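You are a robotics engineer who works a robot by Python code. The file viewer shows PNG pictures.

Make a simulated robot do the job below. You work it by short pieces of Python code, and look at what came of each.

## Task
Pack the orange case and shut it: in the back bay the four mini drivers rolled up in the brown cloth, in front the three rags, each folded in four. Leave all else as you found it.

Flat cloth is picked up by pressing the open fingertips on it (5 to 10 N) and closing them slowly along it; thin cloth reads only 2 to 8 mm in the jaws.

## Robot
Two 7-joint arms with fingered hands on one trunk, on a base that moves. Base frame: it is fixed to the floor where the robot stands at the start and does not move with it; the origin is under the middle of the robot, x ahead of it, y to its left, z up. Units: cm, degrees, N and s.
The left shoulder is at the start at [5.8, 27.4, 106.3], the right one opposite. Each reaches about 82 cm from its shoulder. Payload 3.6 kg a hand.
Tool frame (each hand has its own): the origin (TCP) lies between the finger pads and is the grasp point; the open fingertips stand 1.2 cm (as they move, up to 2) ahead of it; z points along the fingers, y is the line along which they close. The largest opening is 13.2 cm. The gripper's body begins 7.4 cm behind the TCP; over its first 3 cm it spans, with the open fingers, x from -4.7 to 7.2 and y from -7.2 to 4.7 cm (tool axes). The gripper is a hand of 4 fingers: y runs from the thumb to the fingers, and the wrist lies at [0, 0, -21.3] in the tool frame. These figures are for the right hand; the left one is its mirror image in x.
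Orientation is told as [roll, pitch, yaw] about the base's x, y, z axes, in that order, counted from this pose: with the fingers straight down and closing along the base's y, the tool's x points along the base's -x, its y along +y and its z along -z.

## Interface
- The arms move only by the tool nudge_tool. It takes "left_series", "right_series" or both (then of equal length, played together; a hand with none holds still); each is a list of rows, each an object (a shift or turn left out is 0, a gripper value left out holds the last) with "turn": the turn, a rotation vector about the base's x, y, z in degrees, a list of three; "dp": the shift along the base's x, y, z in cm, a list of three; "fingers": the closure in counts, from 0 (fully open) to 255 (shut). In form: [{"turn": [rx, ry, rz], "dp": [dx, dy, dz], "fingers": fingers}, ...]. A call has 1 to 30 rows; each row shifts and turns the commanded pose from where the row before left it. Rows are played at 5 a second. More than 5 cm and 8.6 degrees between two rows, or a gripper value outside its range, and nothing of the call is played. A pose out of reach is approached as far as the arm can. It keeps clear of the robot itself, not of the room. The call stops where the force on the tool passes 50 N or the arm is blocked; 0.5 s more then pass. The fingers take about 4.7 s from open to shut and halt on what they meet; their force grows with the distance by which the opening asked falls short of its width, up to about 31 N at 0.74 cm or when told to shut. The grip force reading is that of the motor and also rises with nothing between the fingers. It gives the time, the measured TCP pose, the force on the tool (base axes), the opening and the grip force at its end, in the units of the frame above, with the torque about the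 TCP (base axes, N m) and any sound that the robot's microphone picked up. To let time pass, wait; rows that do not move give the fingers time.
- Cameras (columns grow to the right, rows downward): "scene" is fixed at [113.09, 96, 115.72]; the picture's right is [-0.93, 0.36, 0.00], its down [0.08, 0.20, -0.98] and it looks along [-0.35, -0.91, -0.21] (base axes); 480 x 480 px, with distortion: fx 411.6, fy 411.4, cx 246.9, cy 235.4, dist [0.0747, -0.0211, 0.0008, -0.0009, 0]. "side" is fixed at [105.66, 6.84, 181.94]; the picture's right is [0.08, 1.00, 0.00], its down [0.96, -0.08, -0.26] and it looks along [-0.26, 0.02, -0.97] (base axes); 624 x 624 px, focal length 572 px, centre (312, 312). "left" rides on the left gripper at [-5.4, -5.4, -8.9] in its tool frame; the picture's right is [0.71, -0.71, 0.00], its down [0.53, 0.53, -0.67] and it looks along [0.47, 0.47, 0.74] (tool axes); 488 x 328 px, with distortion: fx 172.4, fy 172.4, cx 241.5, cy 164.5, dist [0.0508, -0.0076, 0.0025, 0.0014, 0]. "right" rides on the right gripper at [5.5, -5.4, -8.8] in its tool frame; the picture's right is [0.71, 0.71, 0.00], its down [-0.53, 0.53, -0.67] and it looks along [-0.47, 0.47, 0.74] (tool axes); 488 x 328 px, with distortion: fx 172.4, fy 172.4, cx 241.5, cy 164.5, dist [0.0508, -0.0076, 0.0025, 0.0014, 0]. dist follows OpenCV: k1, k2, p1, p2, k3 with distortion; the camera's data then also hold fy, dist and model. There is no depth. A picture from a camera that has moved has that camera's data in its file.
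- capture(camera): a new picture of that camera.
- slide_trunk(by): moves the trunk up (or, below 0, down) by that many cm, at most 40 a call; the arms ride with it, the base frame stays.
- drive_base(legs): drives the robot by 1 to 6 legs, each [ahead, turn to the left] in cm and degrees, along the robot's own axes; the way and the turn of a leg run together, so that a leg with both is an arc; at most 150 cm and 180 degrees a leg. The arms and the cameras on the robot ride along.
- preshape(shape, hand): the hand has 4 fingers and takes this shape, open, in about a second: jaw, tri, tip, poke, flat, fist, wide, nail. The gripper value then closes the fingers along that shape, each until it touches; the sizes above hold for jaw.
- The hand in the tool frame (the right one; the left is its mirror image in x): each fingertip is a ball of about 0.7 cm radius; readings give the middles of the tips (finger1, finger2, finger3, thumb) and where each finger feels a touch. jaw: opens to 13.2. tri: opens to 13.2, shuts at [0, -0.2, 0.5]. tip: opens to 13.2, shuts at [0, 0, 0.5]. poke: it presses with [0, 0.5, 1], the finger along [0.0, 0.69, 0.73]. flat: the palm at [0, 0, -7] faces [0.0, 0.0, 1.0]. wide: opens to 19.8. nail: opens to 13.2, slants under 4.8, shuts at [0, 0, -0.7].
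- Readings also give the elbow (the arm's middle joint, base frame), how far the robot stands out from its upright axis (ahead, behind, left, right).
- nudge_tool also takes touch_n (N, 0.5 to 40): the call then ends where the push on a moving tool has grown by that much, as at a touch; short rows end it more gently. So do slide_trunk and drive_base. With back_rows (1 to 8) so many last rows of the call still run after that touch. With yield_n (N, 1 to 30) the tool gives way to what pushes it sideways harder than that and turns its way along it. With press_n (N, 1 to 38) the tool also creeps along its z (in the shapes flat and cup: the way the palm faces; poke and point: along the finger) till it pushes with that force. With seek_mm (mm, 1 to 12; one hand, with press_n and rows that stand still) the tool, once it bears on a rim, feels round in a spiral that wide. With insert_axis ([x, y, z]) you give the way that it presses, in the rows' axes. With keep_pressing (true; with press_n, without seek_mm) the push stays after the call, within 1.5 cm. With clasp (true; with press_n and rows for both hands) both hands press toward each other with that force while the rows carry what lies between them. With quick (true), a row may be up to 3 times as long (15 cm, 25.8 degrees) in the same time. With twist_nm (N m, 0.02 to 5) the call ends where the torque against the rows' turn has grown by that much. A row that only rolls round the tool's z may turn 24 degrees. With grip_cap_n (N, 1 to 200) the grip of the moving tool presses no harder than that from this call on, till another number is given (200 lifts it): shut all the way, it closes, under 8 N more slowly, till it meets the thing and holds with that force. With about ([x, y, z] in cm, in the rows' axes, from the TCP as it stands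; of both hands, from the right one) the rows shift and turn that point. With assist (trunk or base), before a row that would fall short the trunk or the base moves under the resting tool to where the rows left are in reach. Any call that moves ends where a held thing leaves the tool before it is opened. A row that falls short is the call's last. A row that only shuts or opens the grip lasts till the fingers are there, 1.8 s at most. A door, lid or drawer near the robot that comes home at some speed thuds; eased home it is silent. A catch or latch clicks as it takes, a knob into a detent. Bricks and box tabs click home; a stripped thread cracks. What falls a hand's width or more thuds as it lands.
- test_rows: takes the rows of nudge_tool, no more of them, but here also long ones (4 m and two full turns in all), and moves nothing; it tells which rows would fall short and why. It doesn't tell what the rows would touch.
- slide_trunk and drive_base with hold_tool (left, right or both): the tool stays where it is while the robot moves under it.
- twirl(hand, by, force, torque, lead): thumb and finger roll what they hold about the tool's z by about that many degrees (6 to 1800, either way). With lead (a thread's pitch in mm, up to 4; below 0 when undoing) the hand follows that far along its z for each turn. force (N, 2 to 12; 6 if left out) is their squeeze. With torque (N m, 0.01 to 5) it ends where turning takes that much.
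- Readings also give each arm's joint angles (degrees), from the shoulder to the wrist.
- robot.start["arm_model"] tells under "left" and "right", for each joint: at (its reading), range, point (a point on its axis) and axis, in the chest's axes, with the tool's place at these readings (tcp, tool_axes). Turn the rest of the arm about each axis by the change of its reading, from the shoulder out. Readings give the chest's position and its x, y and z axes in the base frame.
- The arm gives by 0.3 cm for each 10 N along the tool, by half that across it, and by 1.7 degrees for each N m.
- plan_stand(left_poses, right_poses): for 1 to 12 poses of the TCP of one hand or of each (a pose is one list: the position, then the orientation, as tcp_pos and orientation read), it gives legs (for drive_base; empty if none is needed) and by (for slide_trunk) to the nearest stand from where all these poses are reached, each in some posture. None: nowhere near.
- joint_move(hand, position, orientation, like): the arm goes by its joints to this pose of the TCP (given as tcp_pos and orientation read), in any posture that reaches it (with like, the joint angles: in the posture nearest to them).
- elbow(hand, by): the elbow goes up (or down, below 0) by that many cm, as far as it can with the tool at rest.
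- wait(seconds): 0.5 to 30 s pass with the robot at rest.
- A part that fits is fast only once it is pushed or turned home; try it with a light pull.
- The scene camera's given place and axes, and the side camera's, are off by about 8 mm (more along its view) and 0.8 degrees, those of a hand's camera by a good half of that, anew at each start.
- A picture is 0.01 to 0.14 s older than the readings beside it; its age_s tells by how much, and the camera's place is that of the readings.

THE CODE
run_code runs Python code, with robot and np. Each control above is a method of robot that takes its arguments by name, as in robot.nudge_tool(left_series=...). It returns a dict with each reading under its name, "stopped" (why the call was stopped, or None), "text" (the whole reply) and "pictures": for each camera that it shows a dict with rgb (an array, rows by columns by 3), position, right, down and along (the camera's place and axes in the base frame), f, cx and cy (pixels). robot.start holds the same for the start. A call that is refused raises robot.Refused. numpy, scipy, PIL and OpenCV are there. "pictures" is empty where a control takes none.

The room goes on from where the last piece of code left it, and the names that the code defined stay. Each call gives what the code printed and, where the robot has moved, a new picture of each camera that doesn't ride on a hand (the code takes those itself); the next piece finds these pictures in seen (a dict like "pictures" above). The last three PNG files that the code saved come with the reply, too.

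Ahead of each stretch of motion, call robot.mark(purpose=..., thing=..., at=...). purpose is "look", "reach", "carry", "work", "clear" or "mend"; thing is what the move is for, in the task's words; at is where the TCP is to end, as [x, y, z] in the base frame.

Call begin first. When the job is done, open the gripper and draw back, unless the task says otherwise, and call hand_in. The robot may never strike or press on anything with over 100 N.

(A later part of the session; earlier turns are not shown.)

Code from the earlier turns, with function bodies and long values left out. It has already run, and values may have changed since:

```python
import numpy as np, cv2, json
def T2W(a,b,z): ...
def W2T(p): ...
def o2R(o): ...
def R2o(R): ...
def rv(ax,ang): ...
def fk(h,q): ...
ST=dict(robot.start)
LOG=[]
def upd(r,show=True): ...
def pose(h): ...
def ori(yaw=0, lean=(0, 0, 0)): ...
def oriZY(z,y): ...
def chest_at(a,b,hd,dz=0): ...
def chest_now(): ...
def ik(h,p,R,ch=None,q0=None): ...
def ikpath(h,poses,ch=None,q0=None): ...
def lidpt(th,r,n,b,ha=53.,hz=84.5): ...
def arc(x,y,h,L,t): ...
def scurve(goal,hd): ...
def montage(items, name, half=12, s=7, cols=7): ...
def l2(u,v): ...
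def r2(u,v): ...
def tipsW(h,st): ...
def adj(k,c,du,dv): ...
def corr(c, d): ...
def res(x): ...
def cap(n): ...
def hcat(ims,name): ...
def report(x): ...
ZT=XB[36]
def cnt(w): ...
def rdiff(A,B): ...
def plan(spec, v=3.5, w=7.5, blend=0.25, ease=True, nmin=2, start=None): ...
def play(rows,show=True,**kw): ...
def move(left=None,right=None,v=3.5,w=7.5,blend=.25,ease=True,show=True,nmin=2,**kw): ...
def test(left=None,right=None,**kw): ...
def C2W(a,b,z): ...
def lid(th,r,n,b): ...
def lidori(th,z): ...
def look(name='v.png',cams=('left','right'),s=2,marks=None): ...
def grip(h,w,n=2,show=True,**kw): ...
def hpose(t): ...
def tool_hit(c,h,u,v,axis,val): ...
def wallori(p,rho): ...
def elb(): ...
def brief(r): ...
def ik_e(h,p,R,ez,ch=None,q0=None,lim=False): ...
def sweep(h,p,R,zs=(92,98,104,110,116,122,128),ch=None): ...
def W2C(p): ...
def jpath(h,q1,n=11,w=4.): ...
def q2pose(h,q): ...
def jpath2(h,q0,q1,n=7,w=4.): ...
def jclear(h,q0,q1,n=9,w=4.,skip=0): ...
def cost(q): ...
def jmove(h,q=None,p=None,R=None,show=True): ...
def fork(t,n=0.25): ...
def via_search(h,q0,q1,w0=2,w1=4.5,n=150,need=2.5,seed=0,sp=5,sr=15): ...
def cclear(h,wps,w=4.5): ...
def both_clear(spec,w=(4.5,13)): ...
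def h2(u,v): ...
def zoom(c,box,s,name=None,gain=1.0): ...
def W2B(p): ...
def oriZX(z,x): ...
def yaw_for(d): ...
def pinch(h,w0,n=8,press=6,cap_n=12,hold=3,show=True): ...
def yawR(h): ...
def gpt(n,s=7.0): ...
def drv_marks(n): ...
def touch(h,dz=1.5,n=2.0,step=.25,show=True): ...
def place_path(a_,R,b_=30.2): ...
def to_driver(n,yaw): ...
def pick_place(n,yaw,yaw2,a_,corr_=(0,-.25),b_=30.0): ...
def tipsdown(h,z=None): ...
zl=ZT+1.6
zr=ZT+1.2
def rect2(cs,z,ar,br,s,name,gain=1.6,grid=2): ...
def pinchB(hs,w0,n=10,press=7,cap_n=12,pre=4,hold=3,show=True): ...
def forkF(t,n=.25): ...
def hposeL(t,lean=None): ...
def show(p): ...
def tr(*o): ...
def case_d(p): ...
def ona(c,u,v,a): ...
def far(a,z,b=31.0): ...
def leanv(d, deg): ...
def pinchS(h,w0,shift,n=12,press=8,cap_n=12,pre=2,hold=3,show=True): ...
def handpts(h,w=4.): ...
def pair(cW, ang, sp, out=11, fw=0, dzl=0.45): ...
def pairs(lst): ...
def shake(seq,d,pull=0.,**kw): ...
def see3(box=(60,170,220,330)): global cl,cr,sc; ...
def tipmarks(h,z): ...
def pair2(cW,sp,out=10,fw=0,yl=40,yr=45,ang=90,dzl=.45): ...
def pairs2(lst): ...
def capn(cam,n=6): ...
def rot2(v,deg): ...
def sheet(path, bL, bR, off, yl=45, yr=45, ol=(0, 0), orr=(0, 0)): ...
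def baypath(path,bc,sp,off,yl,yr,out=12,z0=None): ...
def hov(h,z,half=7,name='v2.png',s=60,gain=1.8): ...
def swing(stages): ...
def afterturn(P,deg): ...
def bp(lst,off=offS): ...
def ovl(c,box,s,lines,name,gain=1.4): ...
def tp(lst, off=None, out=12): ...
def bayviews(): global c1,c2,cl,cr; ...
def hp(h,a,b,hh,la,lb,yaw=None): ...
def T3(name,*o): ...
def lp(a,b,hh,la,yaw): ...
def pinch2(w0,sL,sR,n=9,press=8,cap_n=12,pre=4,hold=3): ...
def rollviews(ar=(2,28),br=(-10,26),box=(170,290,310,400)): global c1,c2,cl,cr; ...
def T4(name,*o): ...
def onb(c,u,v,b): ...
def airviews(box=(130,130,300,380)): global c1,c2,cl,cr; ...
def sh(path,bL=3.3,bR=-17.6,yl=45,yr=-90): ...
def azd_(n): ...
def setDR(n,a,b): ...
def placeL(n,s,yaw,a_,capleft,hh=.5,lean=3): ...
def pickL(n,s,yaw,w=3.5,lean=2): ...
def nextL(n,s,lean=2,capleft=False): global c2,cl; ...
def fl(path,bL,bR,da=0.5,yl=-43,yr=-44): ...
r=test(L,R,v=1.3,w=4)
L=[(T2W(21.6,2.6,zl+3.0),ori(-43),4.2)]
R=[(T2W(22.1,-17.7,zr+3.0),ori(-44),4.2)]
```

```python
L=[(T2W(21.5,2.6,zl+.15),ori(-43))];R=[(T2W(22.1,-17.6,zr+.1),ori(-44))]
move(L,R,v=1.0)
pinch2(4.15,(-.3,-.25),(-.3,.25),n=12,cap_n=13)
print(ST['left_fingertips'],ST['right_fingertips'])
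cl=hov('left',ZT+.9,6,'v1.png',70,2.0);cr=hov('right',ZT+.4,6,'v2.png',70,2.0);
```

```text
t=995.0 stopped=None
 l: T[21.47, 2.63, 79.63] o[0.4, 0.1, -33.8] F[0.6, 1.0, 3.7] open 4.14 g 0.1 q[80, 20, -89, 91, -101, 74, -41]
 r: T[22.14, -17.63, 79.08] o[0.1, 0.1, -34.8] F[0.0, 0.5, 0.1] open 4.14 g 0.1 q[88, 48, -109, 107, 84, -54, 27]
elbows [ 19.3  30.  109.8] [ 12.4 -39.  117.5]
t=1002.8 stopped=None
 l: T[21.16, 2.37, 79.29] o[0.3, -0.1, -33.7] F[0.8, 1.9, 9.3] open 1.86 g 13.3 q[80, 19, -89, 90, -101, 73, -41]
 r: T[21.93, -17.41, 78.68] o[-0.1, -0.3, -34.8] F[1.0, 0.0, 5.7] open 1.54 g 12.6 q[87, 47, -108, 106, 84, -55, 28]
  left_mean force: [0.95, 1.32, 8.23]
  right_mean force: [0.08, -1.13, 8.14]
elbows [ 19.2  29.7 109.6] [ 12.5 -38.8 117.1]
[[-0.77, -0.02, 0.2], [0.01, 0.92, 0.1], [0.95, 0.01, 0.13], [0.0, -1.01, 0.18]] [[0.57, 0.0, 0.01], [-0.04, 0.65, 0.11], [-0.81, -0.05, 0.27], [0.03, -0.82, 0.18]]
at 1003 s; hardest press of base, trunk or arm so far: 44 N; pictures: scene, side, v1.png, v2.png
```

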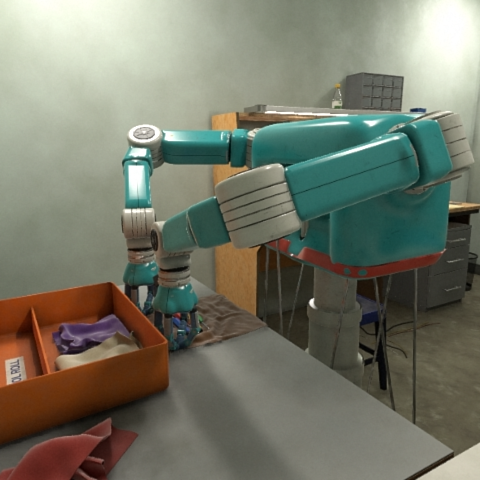

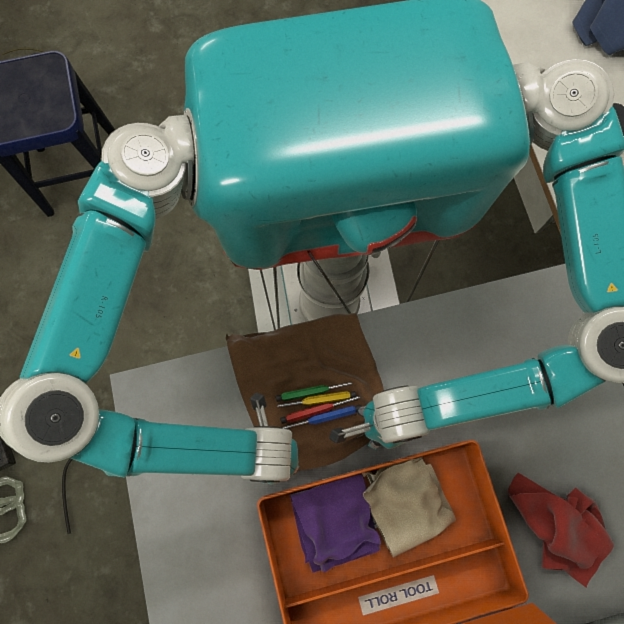

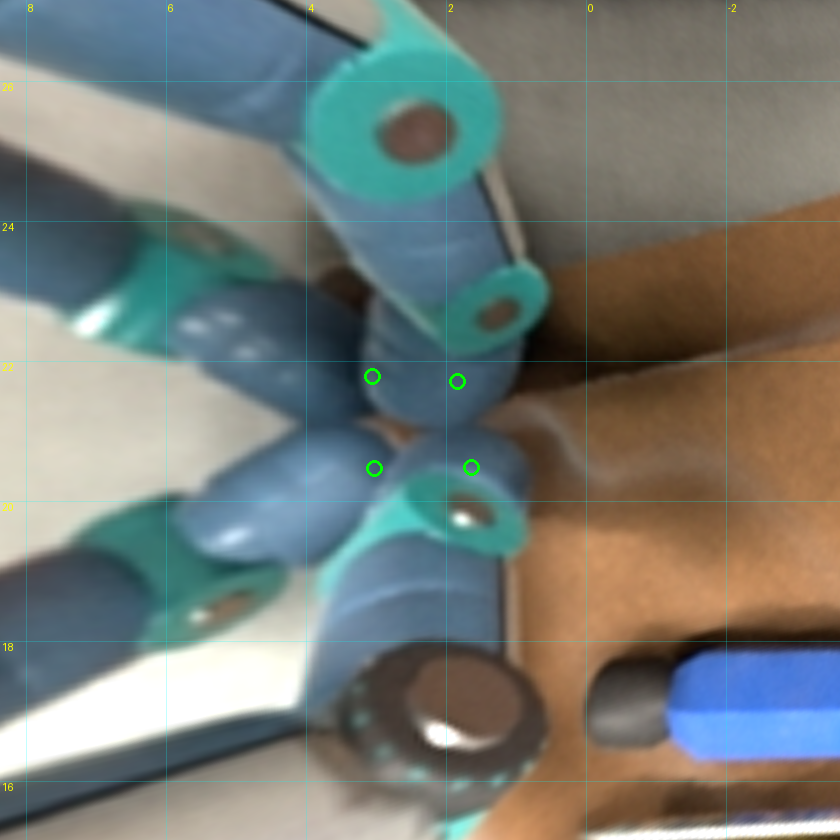

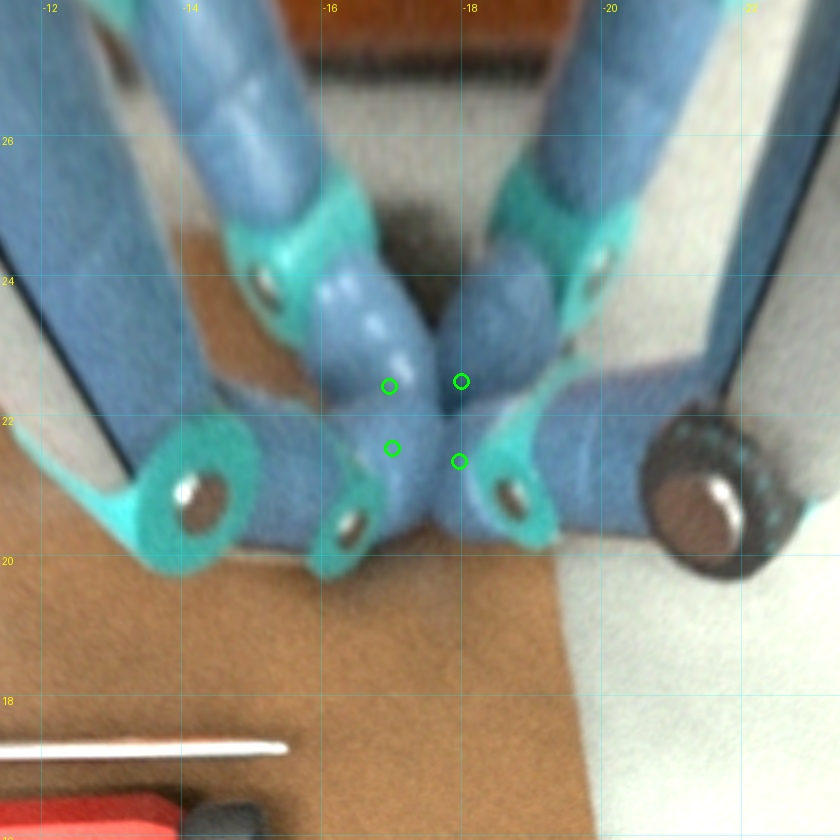

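```python
L,R=fl([(21.3,1.3,1),(20.0,2.9,6),(17.5,3.8,13),(15.0,3.3,20),(13.4,2.4,24)],2.3,-17.35,da=0.7)
r=test(L,R,v=1.1,w=4);both_clear({'left':L,'right':R},(1.2,1.5))
if 'every row' in r['text']:
    robot.mark(purpose='work',thing='brown cloth: fold the flap over the mini drivers',at=L[-1][0].round(1).tolist())
    move(L,R,v=1.1,w=4);rollviews((-4,28),(-24,12),(130,260,300,380))
```

```text
12 rows: every row is in reach
left fingertips at the last pose, as now bent (base frame): [[92.2, 18.3, 81.7], [92.0, 19.5, 81.7], [90.9, 19.3, 81.1], [91.0, 17.9, 81.2]]
right fingertips at the last pose, as now bent (base frame): [[94.9, -0.1, 81.0], [95.6, 0.1, 81.3], [96.0, -0.9, 81.2], [94.9, -1.0, 80.7]]
min hands, caseL, caseR, tableL, tableR [5.4 2.2 1.6 0.7 0.1]
t=1005.4 stopped=None
 l: T[12.99, 2.26, 81.6] o[13.3, -20.3, -36.8] F[0.3, 0.5, 1.6] open 1.84 g 12.8 q[83, 15, -97, 120, -132, 86, -2]
 r: T[13.69, -17.29, 81.18] o[20.6, -13.1, -37.3] F[0.2, 0.6, -0.3] open 1.47 g 12.8 q[78, 58, -109, 141, 29, -68, 68]
elbows [ 19.1  27.4 109.9] [  8.5 -44.5 114.5]
at 1006 s; hardest press of base, trunk or arm so far: 44 N; pictures: scene, side, v1.png, v2.png, v3.png
```

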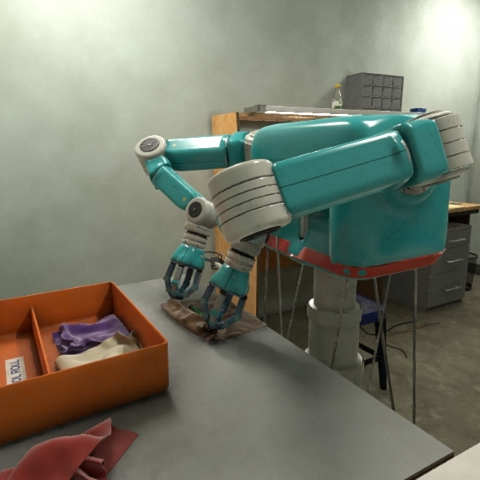

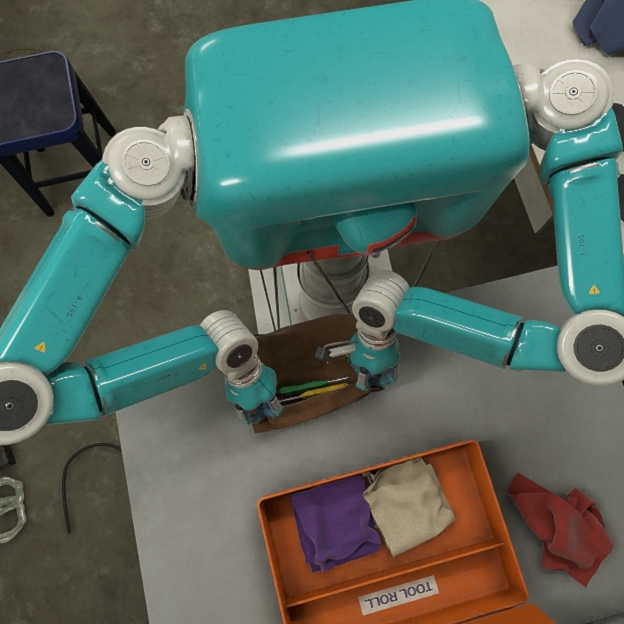

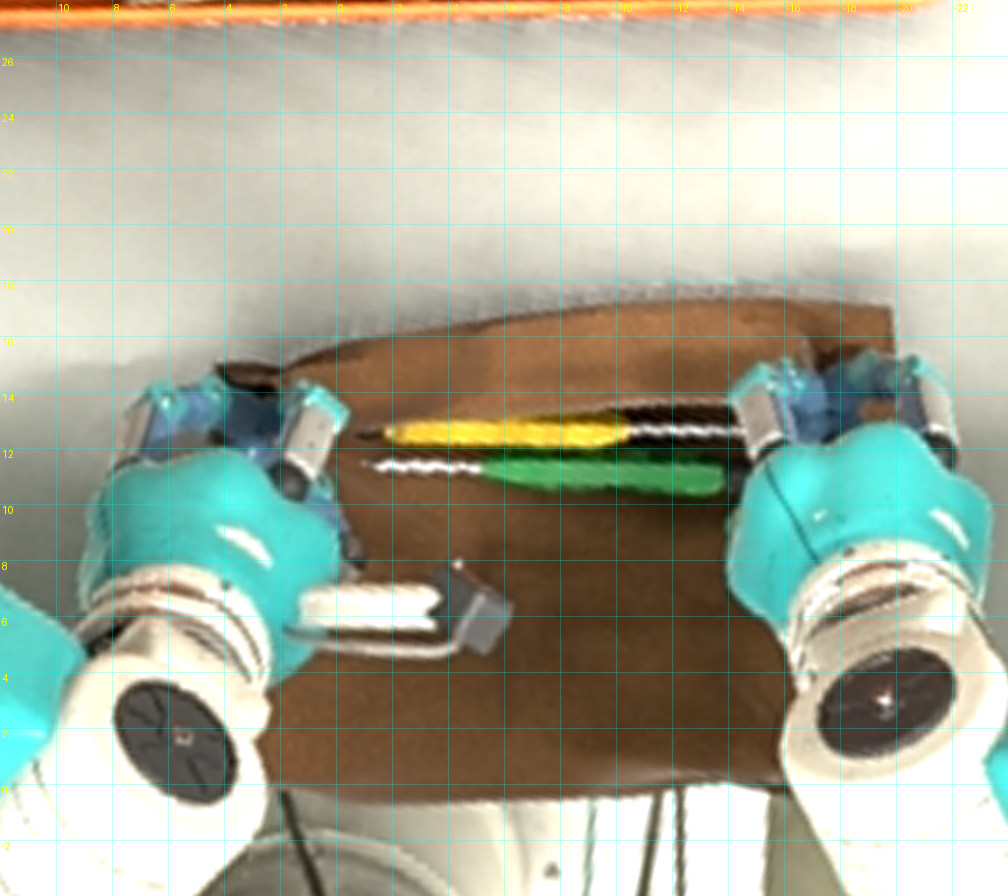

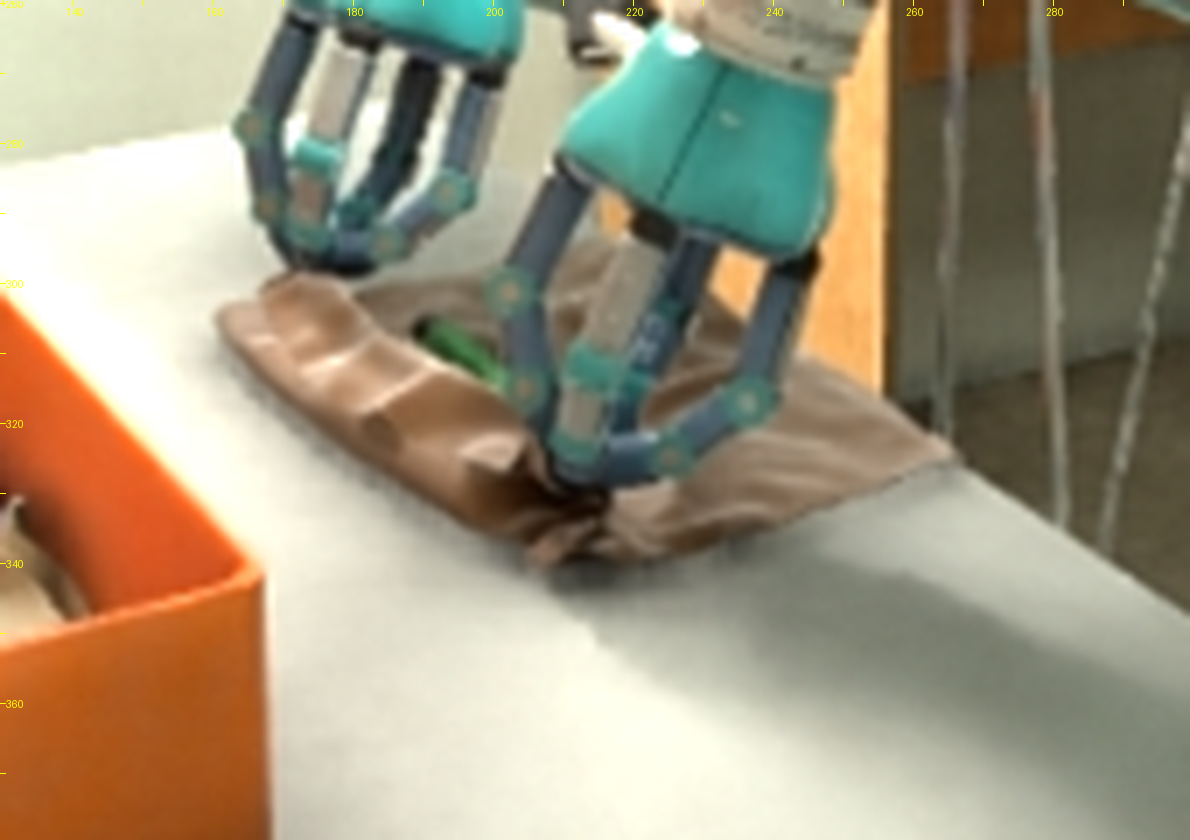

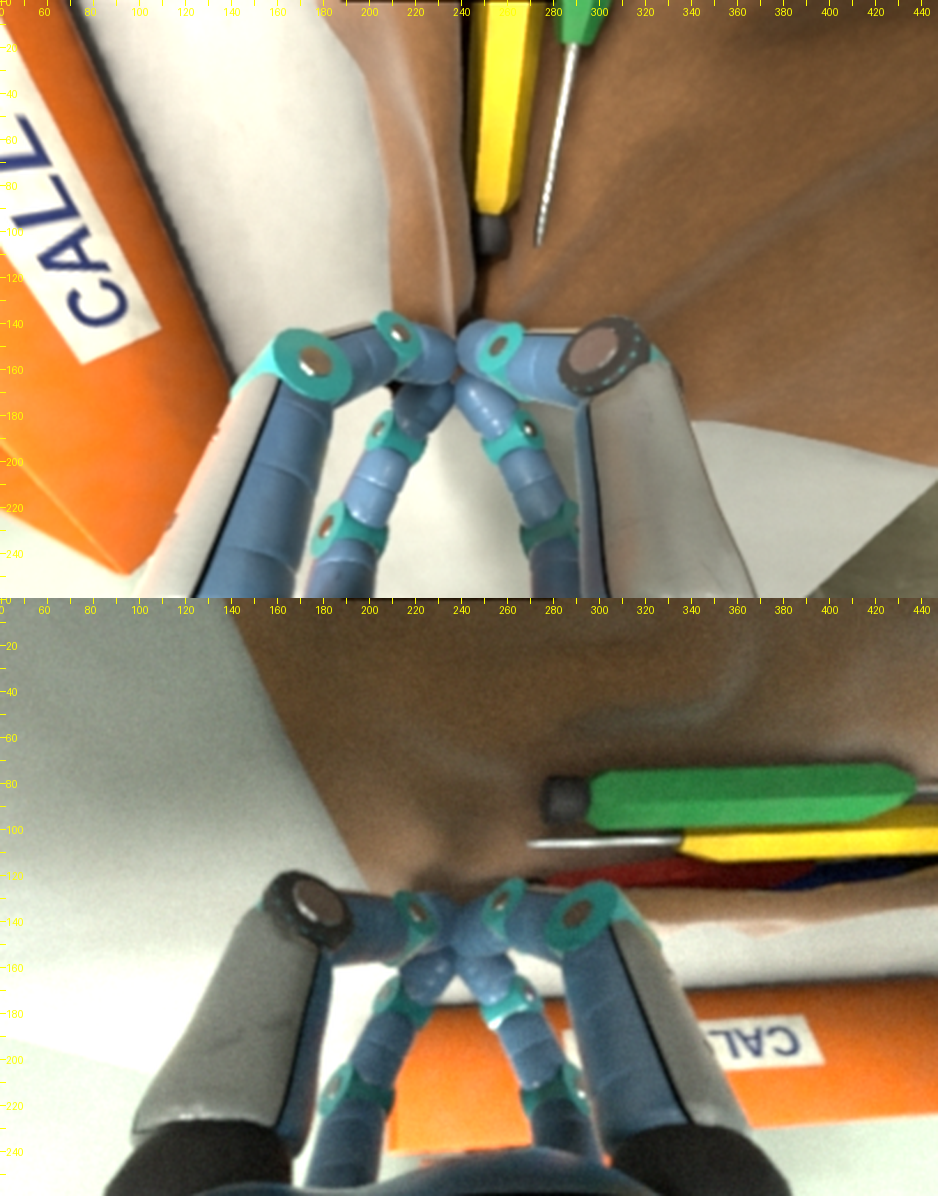

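```python
L,R=fl([(14.3,4.2,22),(14.2,5.9,20)],2.3,-17.35,da=0.2)
r=test(L,R,v=0.8,w=4)
if 'every row' in r['text']:
    move(L,R,v=0.8,w=4);rollviews((-4,28),(-24,12),(130,260,300,380))
```

```text
8 rows: every row is in reach
left fingertips at the last pose, as now bent (base frame): [[93.3, 18.6, 85.5], [93.1, 19.8, 85.3], [92.0, 19.5, 84.9], [92.1, 18.1, 85.0]]
right fingertips at the last pose, as now bent (base frame): [[95.5, -0.1, 84.8], [96.2, 0.1, 85.0], [96.6, -0.8, 84.9], [95.5, -1.0, 84.5]]
t=1007.8 stopped=None
 l: T[14.14, 2.26, 85.37] o[10.6, -18.3, -35.3] F[0.6, 0.7, 1.7] open 1.84 g 13.0 q[86, 20, -91, 121, -124, 85, -6]
 r: T[14.34, -17.42, 84.94] o[18.1, -10.8, -36.8] F[0.1, 0.6, -0.4] open 1.47 g 12.6 q[86, 61, -108, 143, 43, -64, 64]
elbows [ 19.6  28.9 112.6] [  8.1 -44.8 118.8]
at 1008 s; hardest press of base, trunk or arm so far: 44 N; pictures: scene, side, v1.png, v2.png, v3.png
```

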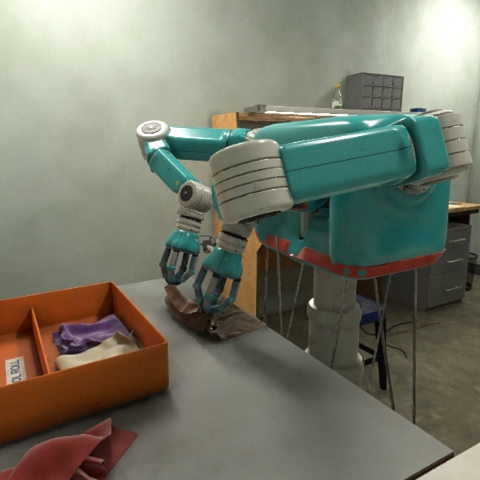

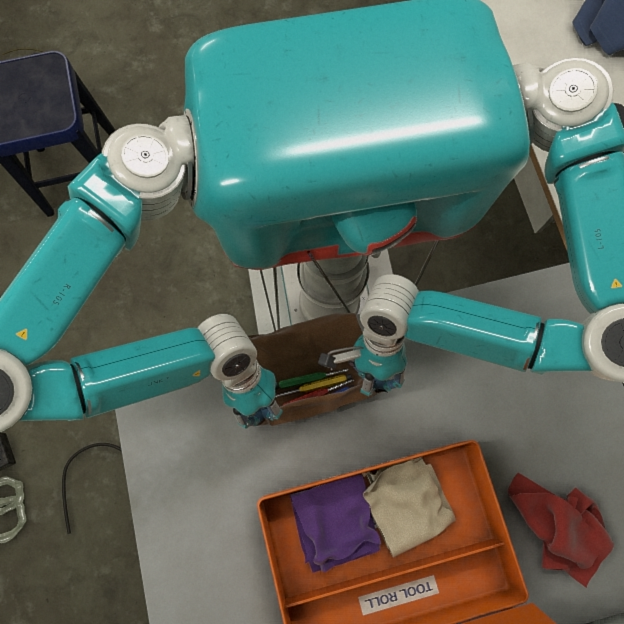

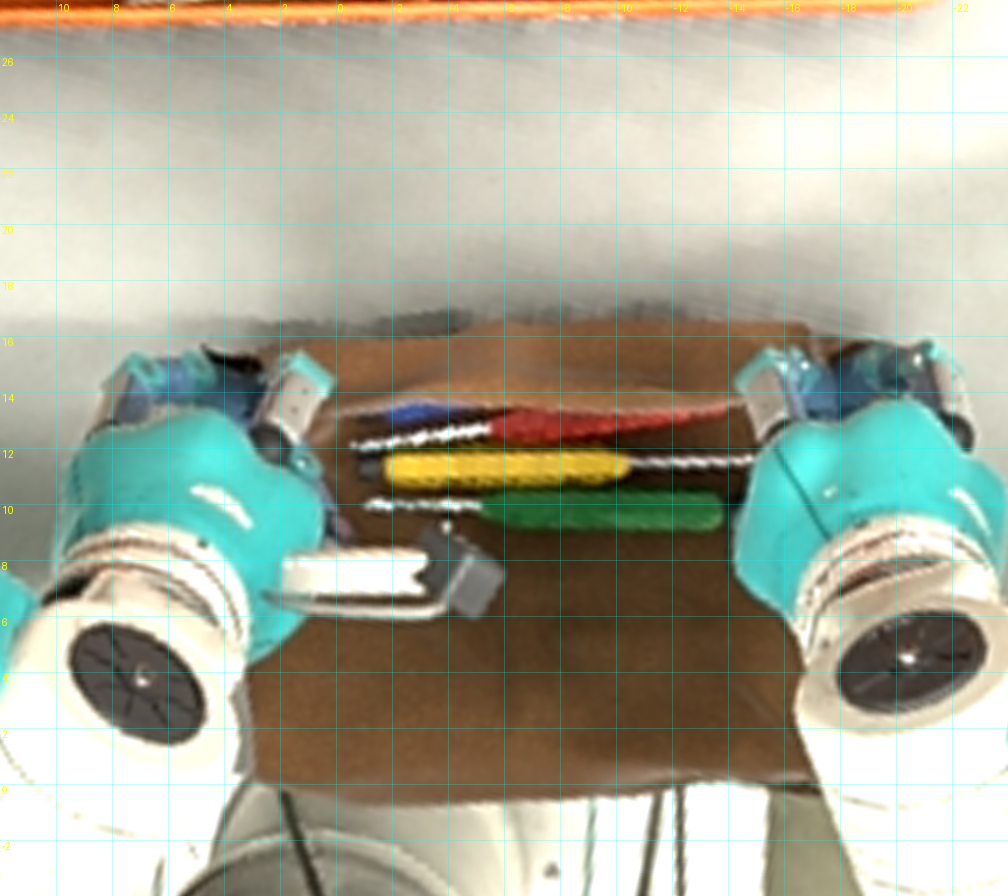

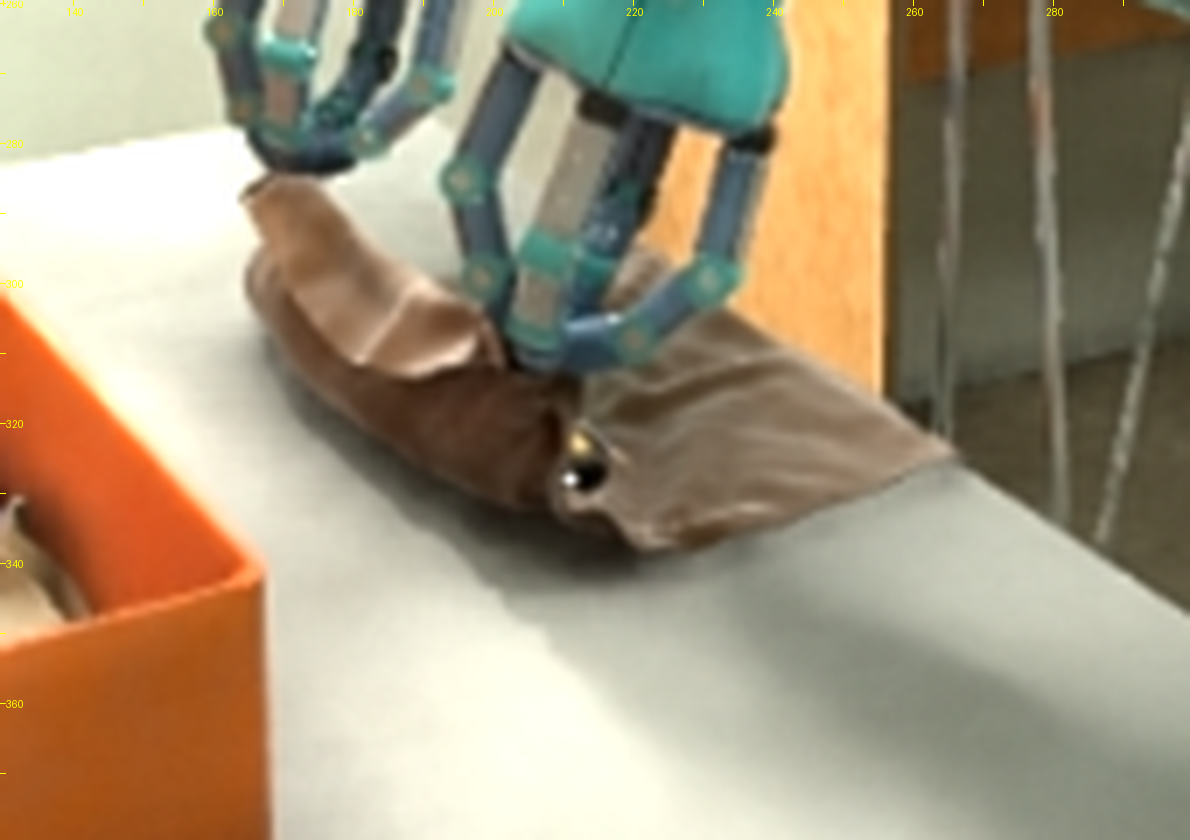

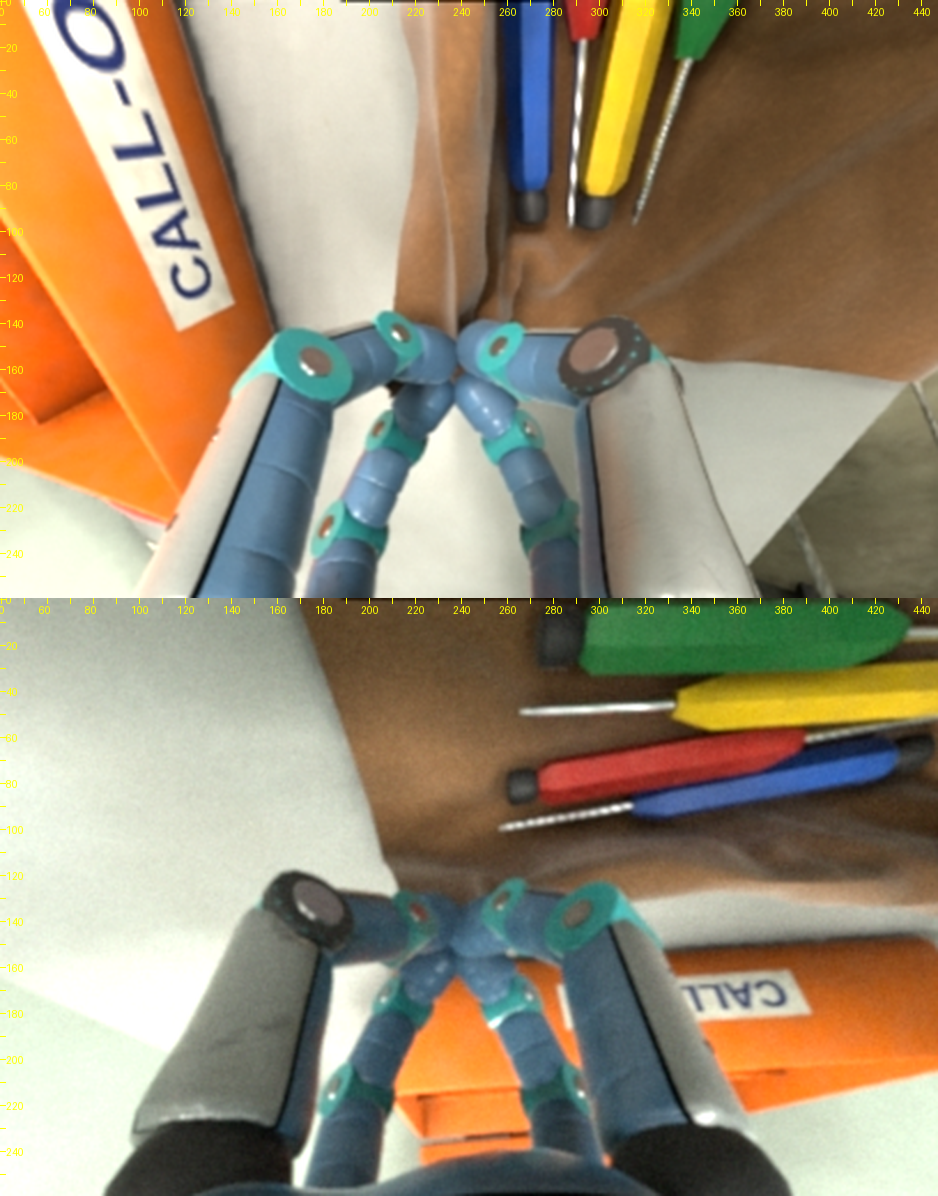

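```python
L,R=fl([(12.2,4.8,14),(10.2,3.2,8),(9.0,2.0,4)],2.3,-17.35,da=0.0)
r=test(L,R,v=0.9,w=4)
if 'every row' in r['text']:
    move(L,R,v=0.9,w=4);rollviews((-4,28),(-24,12),(130,260,300,380))
```

```text
10 rows: every row is in reach
left fingertips at the last pose, as now bent (base frame): [[88.2, 17.8, 81.4], [88.0, 19.0, 81.2], [86.8, 18.7, 81.2], [86.9, 17.3, 81.3]]
right fingertips at the last pose, as now bent (base frame): [[90.2, -0.9, 81.0], [90.9, -0.7, 81.1], [91.3, -1.6, 80.9], [90.2, -1.8, 80.8]]
t=1010.2 stopped=None
 l: T[8.95, 2.41, 81.51] o[-1.2, -6.3, -33.9] F[0.7, 0.3, 1.5] open 1.84 g 13.2 q[79, 20, -90, 118, -115, 77, -12]
 r: T[8.99, -17.32, 81.12] o[6.0, 0.2, -34.8] F[0.0, 0.5, -0.1] open 1.43 g 12.5 q[84, 58, -111, 139, 57, -58, 57]
elbows [ 19.   30.2 108.8] [  9.2 -43.6 117.6]
at 1011 s; hardest press of base, trunk or arm so far: 44 N; pictures: scene, side, v1.png, v2.png, v3.png
```

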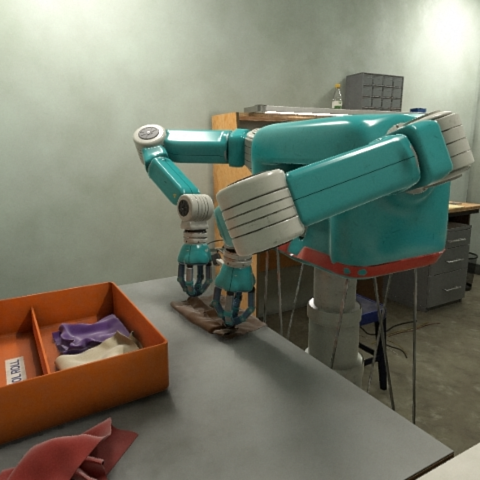

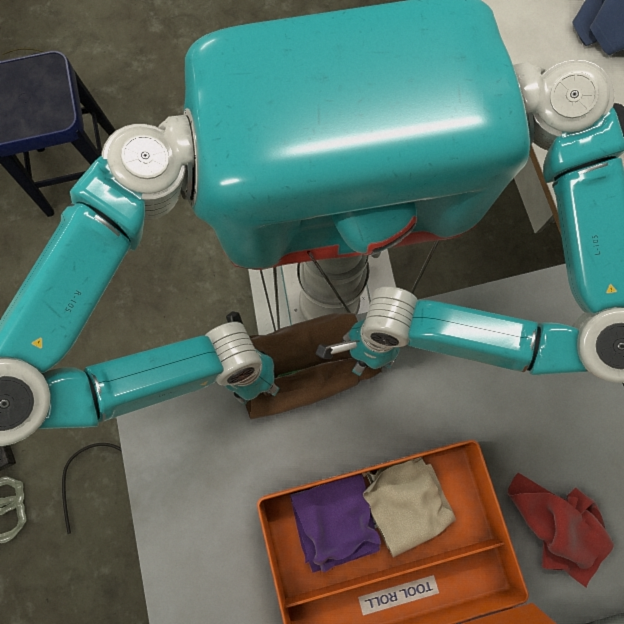

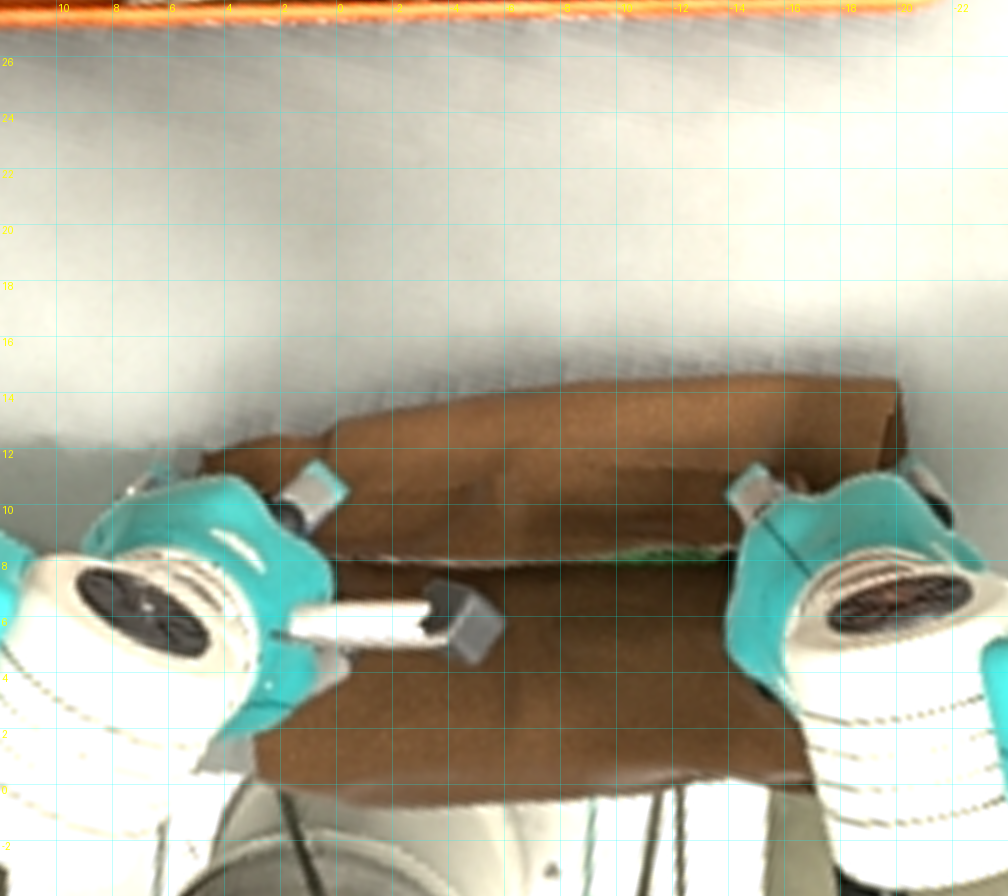

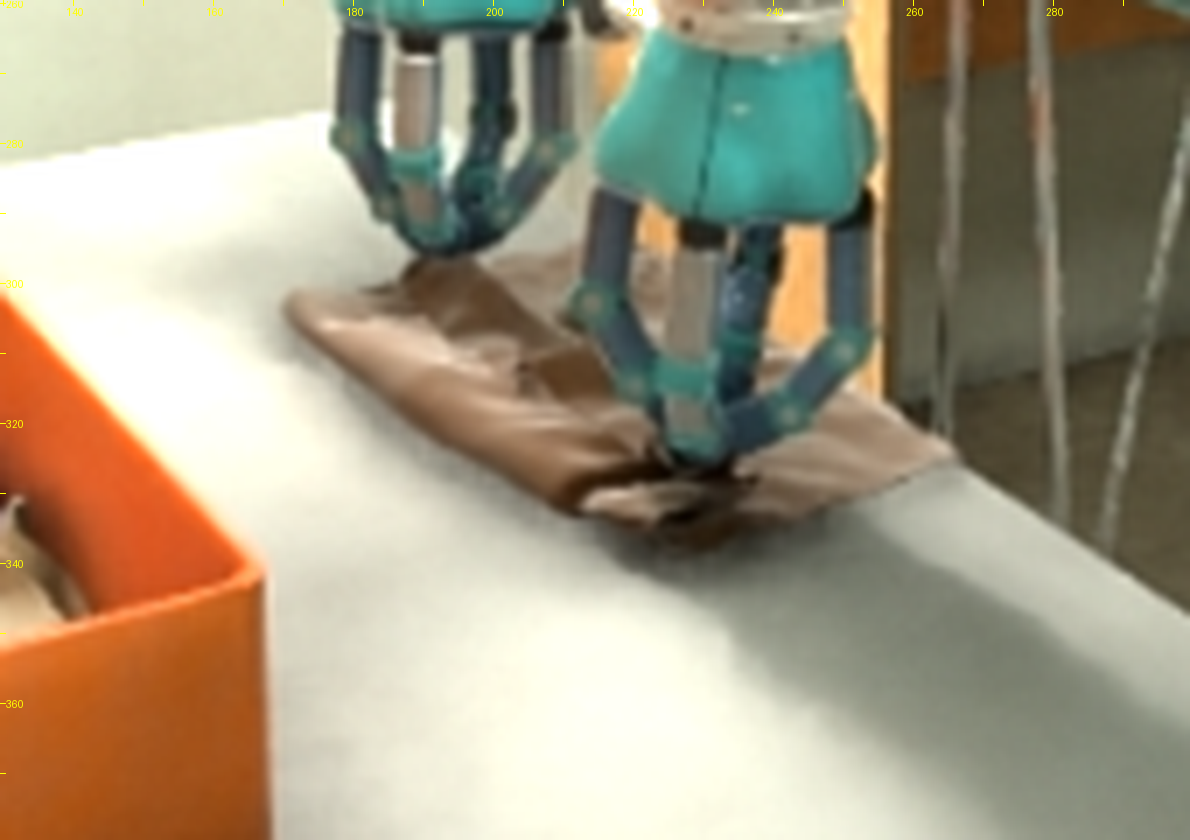

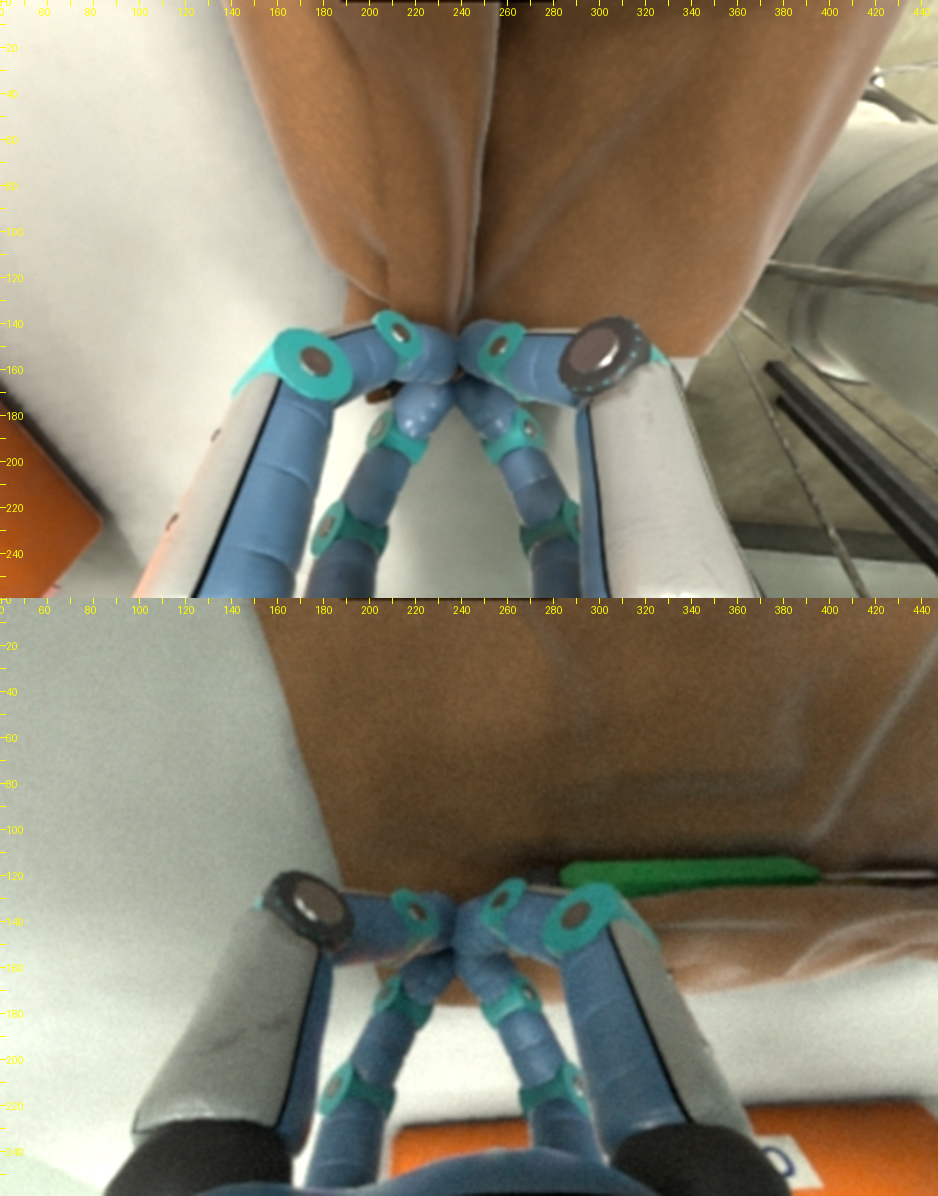

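```python
L,R=fl([(8.4,0.9,0)],2.4,-17.5,da=0.0)
move(L,R,v=0.8,w=4,show=False)
grip(['left','right'],3.4,n=2,show=False)
L=[(T2W(7.6,2.8,zl+3.5),ori(-43)),(T2W(7,8,zl+7),ori(-43,leanv((0,1),8))),(T2W(6,9,zl+7),ori(-43,leanv((0.3,1),12)))]
R=[(T2W(7.6,-17.8,zr+3.5),ori(-44),10.6),(T2W(9.5,-12,zr+6),ori(-45)),(T2W(11.2,-7.8,zr+5),ori(-45))]
r=test(L,R);both_clear({'left':L,'right':R},(3.4,10.6))
robot.mark(purpose='reach',thing='tool roll',at=T2W(11.2,-7.8,zr).round(1).tolist())
move(L,R,v=2.4);upd(robot.nudge_tool(right_series=[{'fingers':cnt(10.6)}]),False)
cr=hov('right',ZT+.9,13,'v2.png',36,1.9);c1=capn('scene',6);zoom(c1,(150,270,290,360),8,'v1.png',2.0);cl=capn('left',4);zoom(cl,(40,0,448,260),2.4,'v3.png',1.8)
```

```text
7 rows: every row is in reach
left fingertips at the last pose, as now bent (base frame): [[85.5, 22.9, 86.2], [84.8, 26.1, 85.5], [81.5, 25.6, 85.8], [82.2, 22.3, 86.3]]
right fingertips at the last pose, as now bent (base frame): [[89.4, 9.9, 83.6], [92.7, 10.5, 83.6], [93.3, 7.1, 83.6], [89.9, 6.6, 83.6]]
min hands, caseL, caseR, tableL, tableR [ 5.2 14.7 11.2  1.7  1.1]
t=1015.9 stopped=None
 l: T[6.01, 8.99, 86.44] o[-10.5, -5.3, -33.6] F[0.5, 0.2, 1.5] open 3.43 g 0.0 q[76, 37, -84, 137, -110, 74, -14]
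 r: T[11.23, -7.77, 84.03] o[0.0, 0.2, -35.6] F[0.1, 0.5, -0.1] open 10.49 g 0.1 q[93, 38, -102, 126, 78, -63, 59]
elbows [ 18.5  39.6 110.8] [ 14.8 -33.3 118.9]
at 1016 s; hardest press of base, trunk or arm so far: 44 N; pictures: scene, side, v2.png, v1.png, v3.png
```

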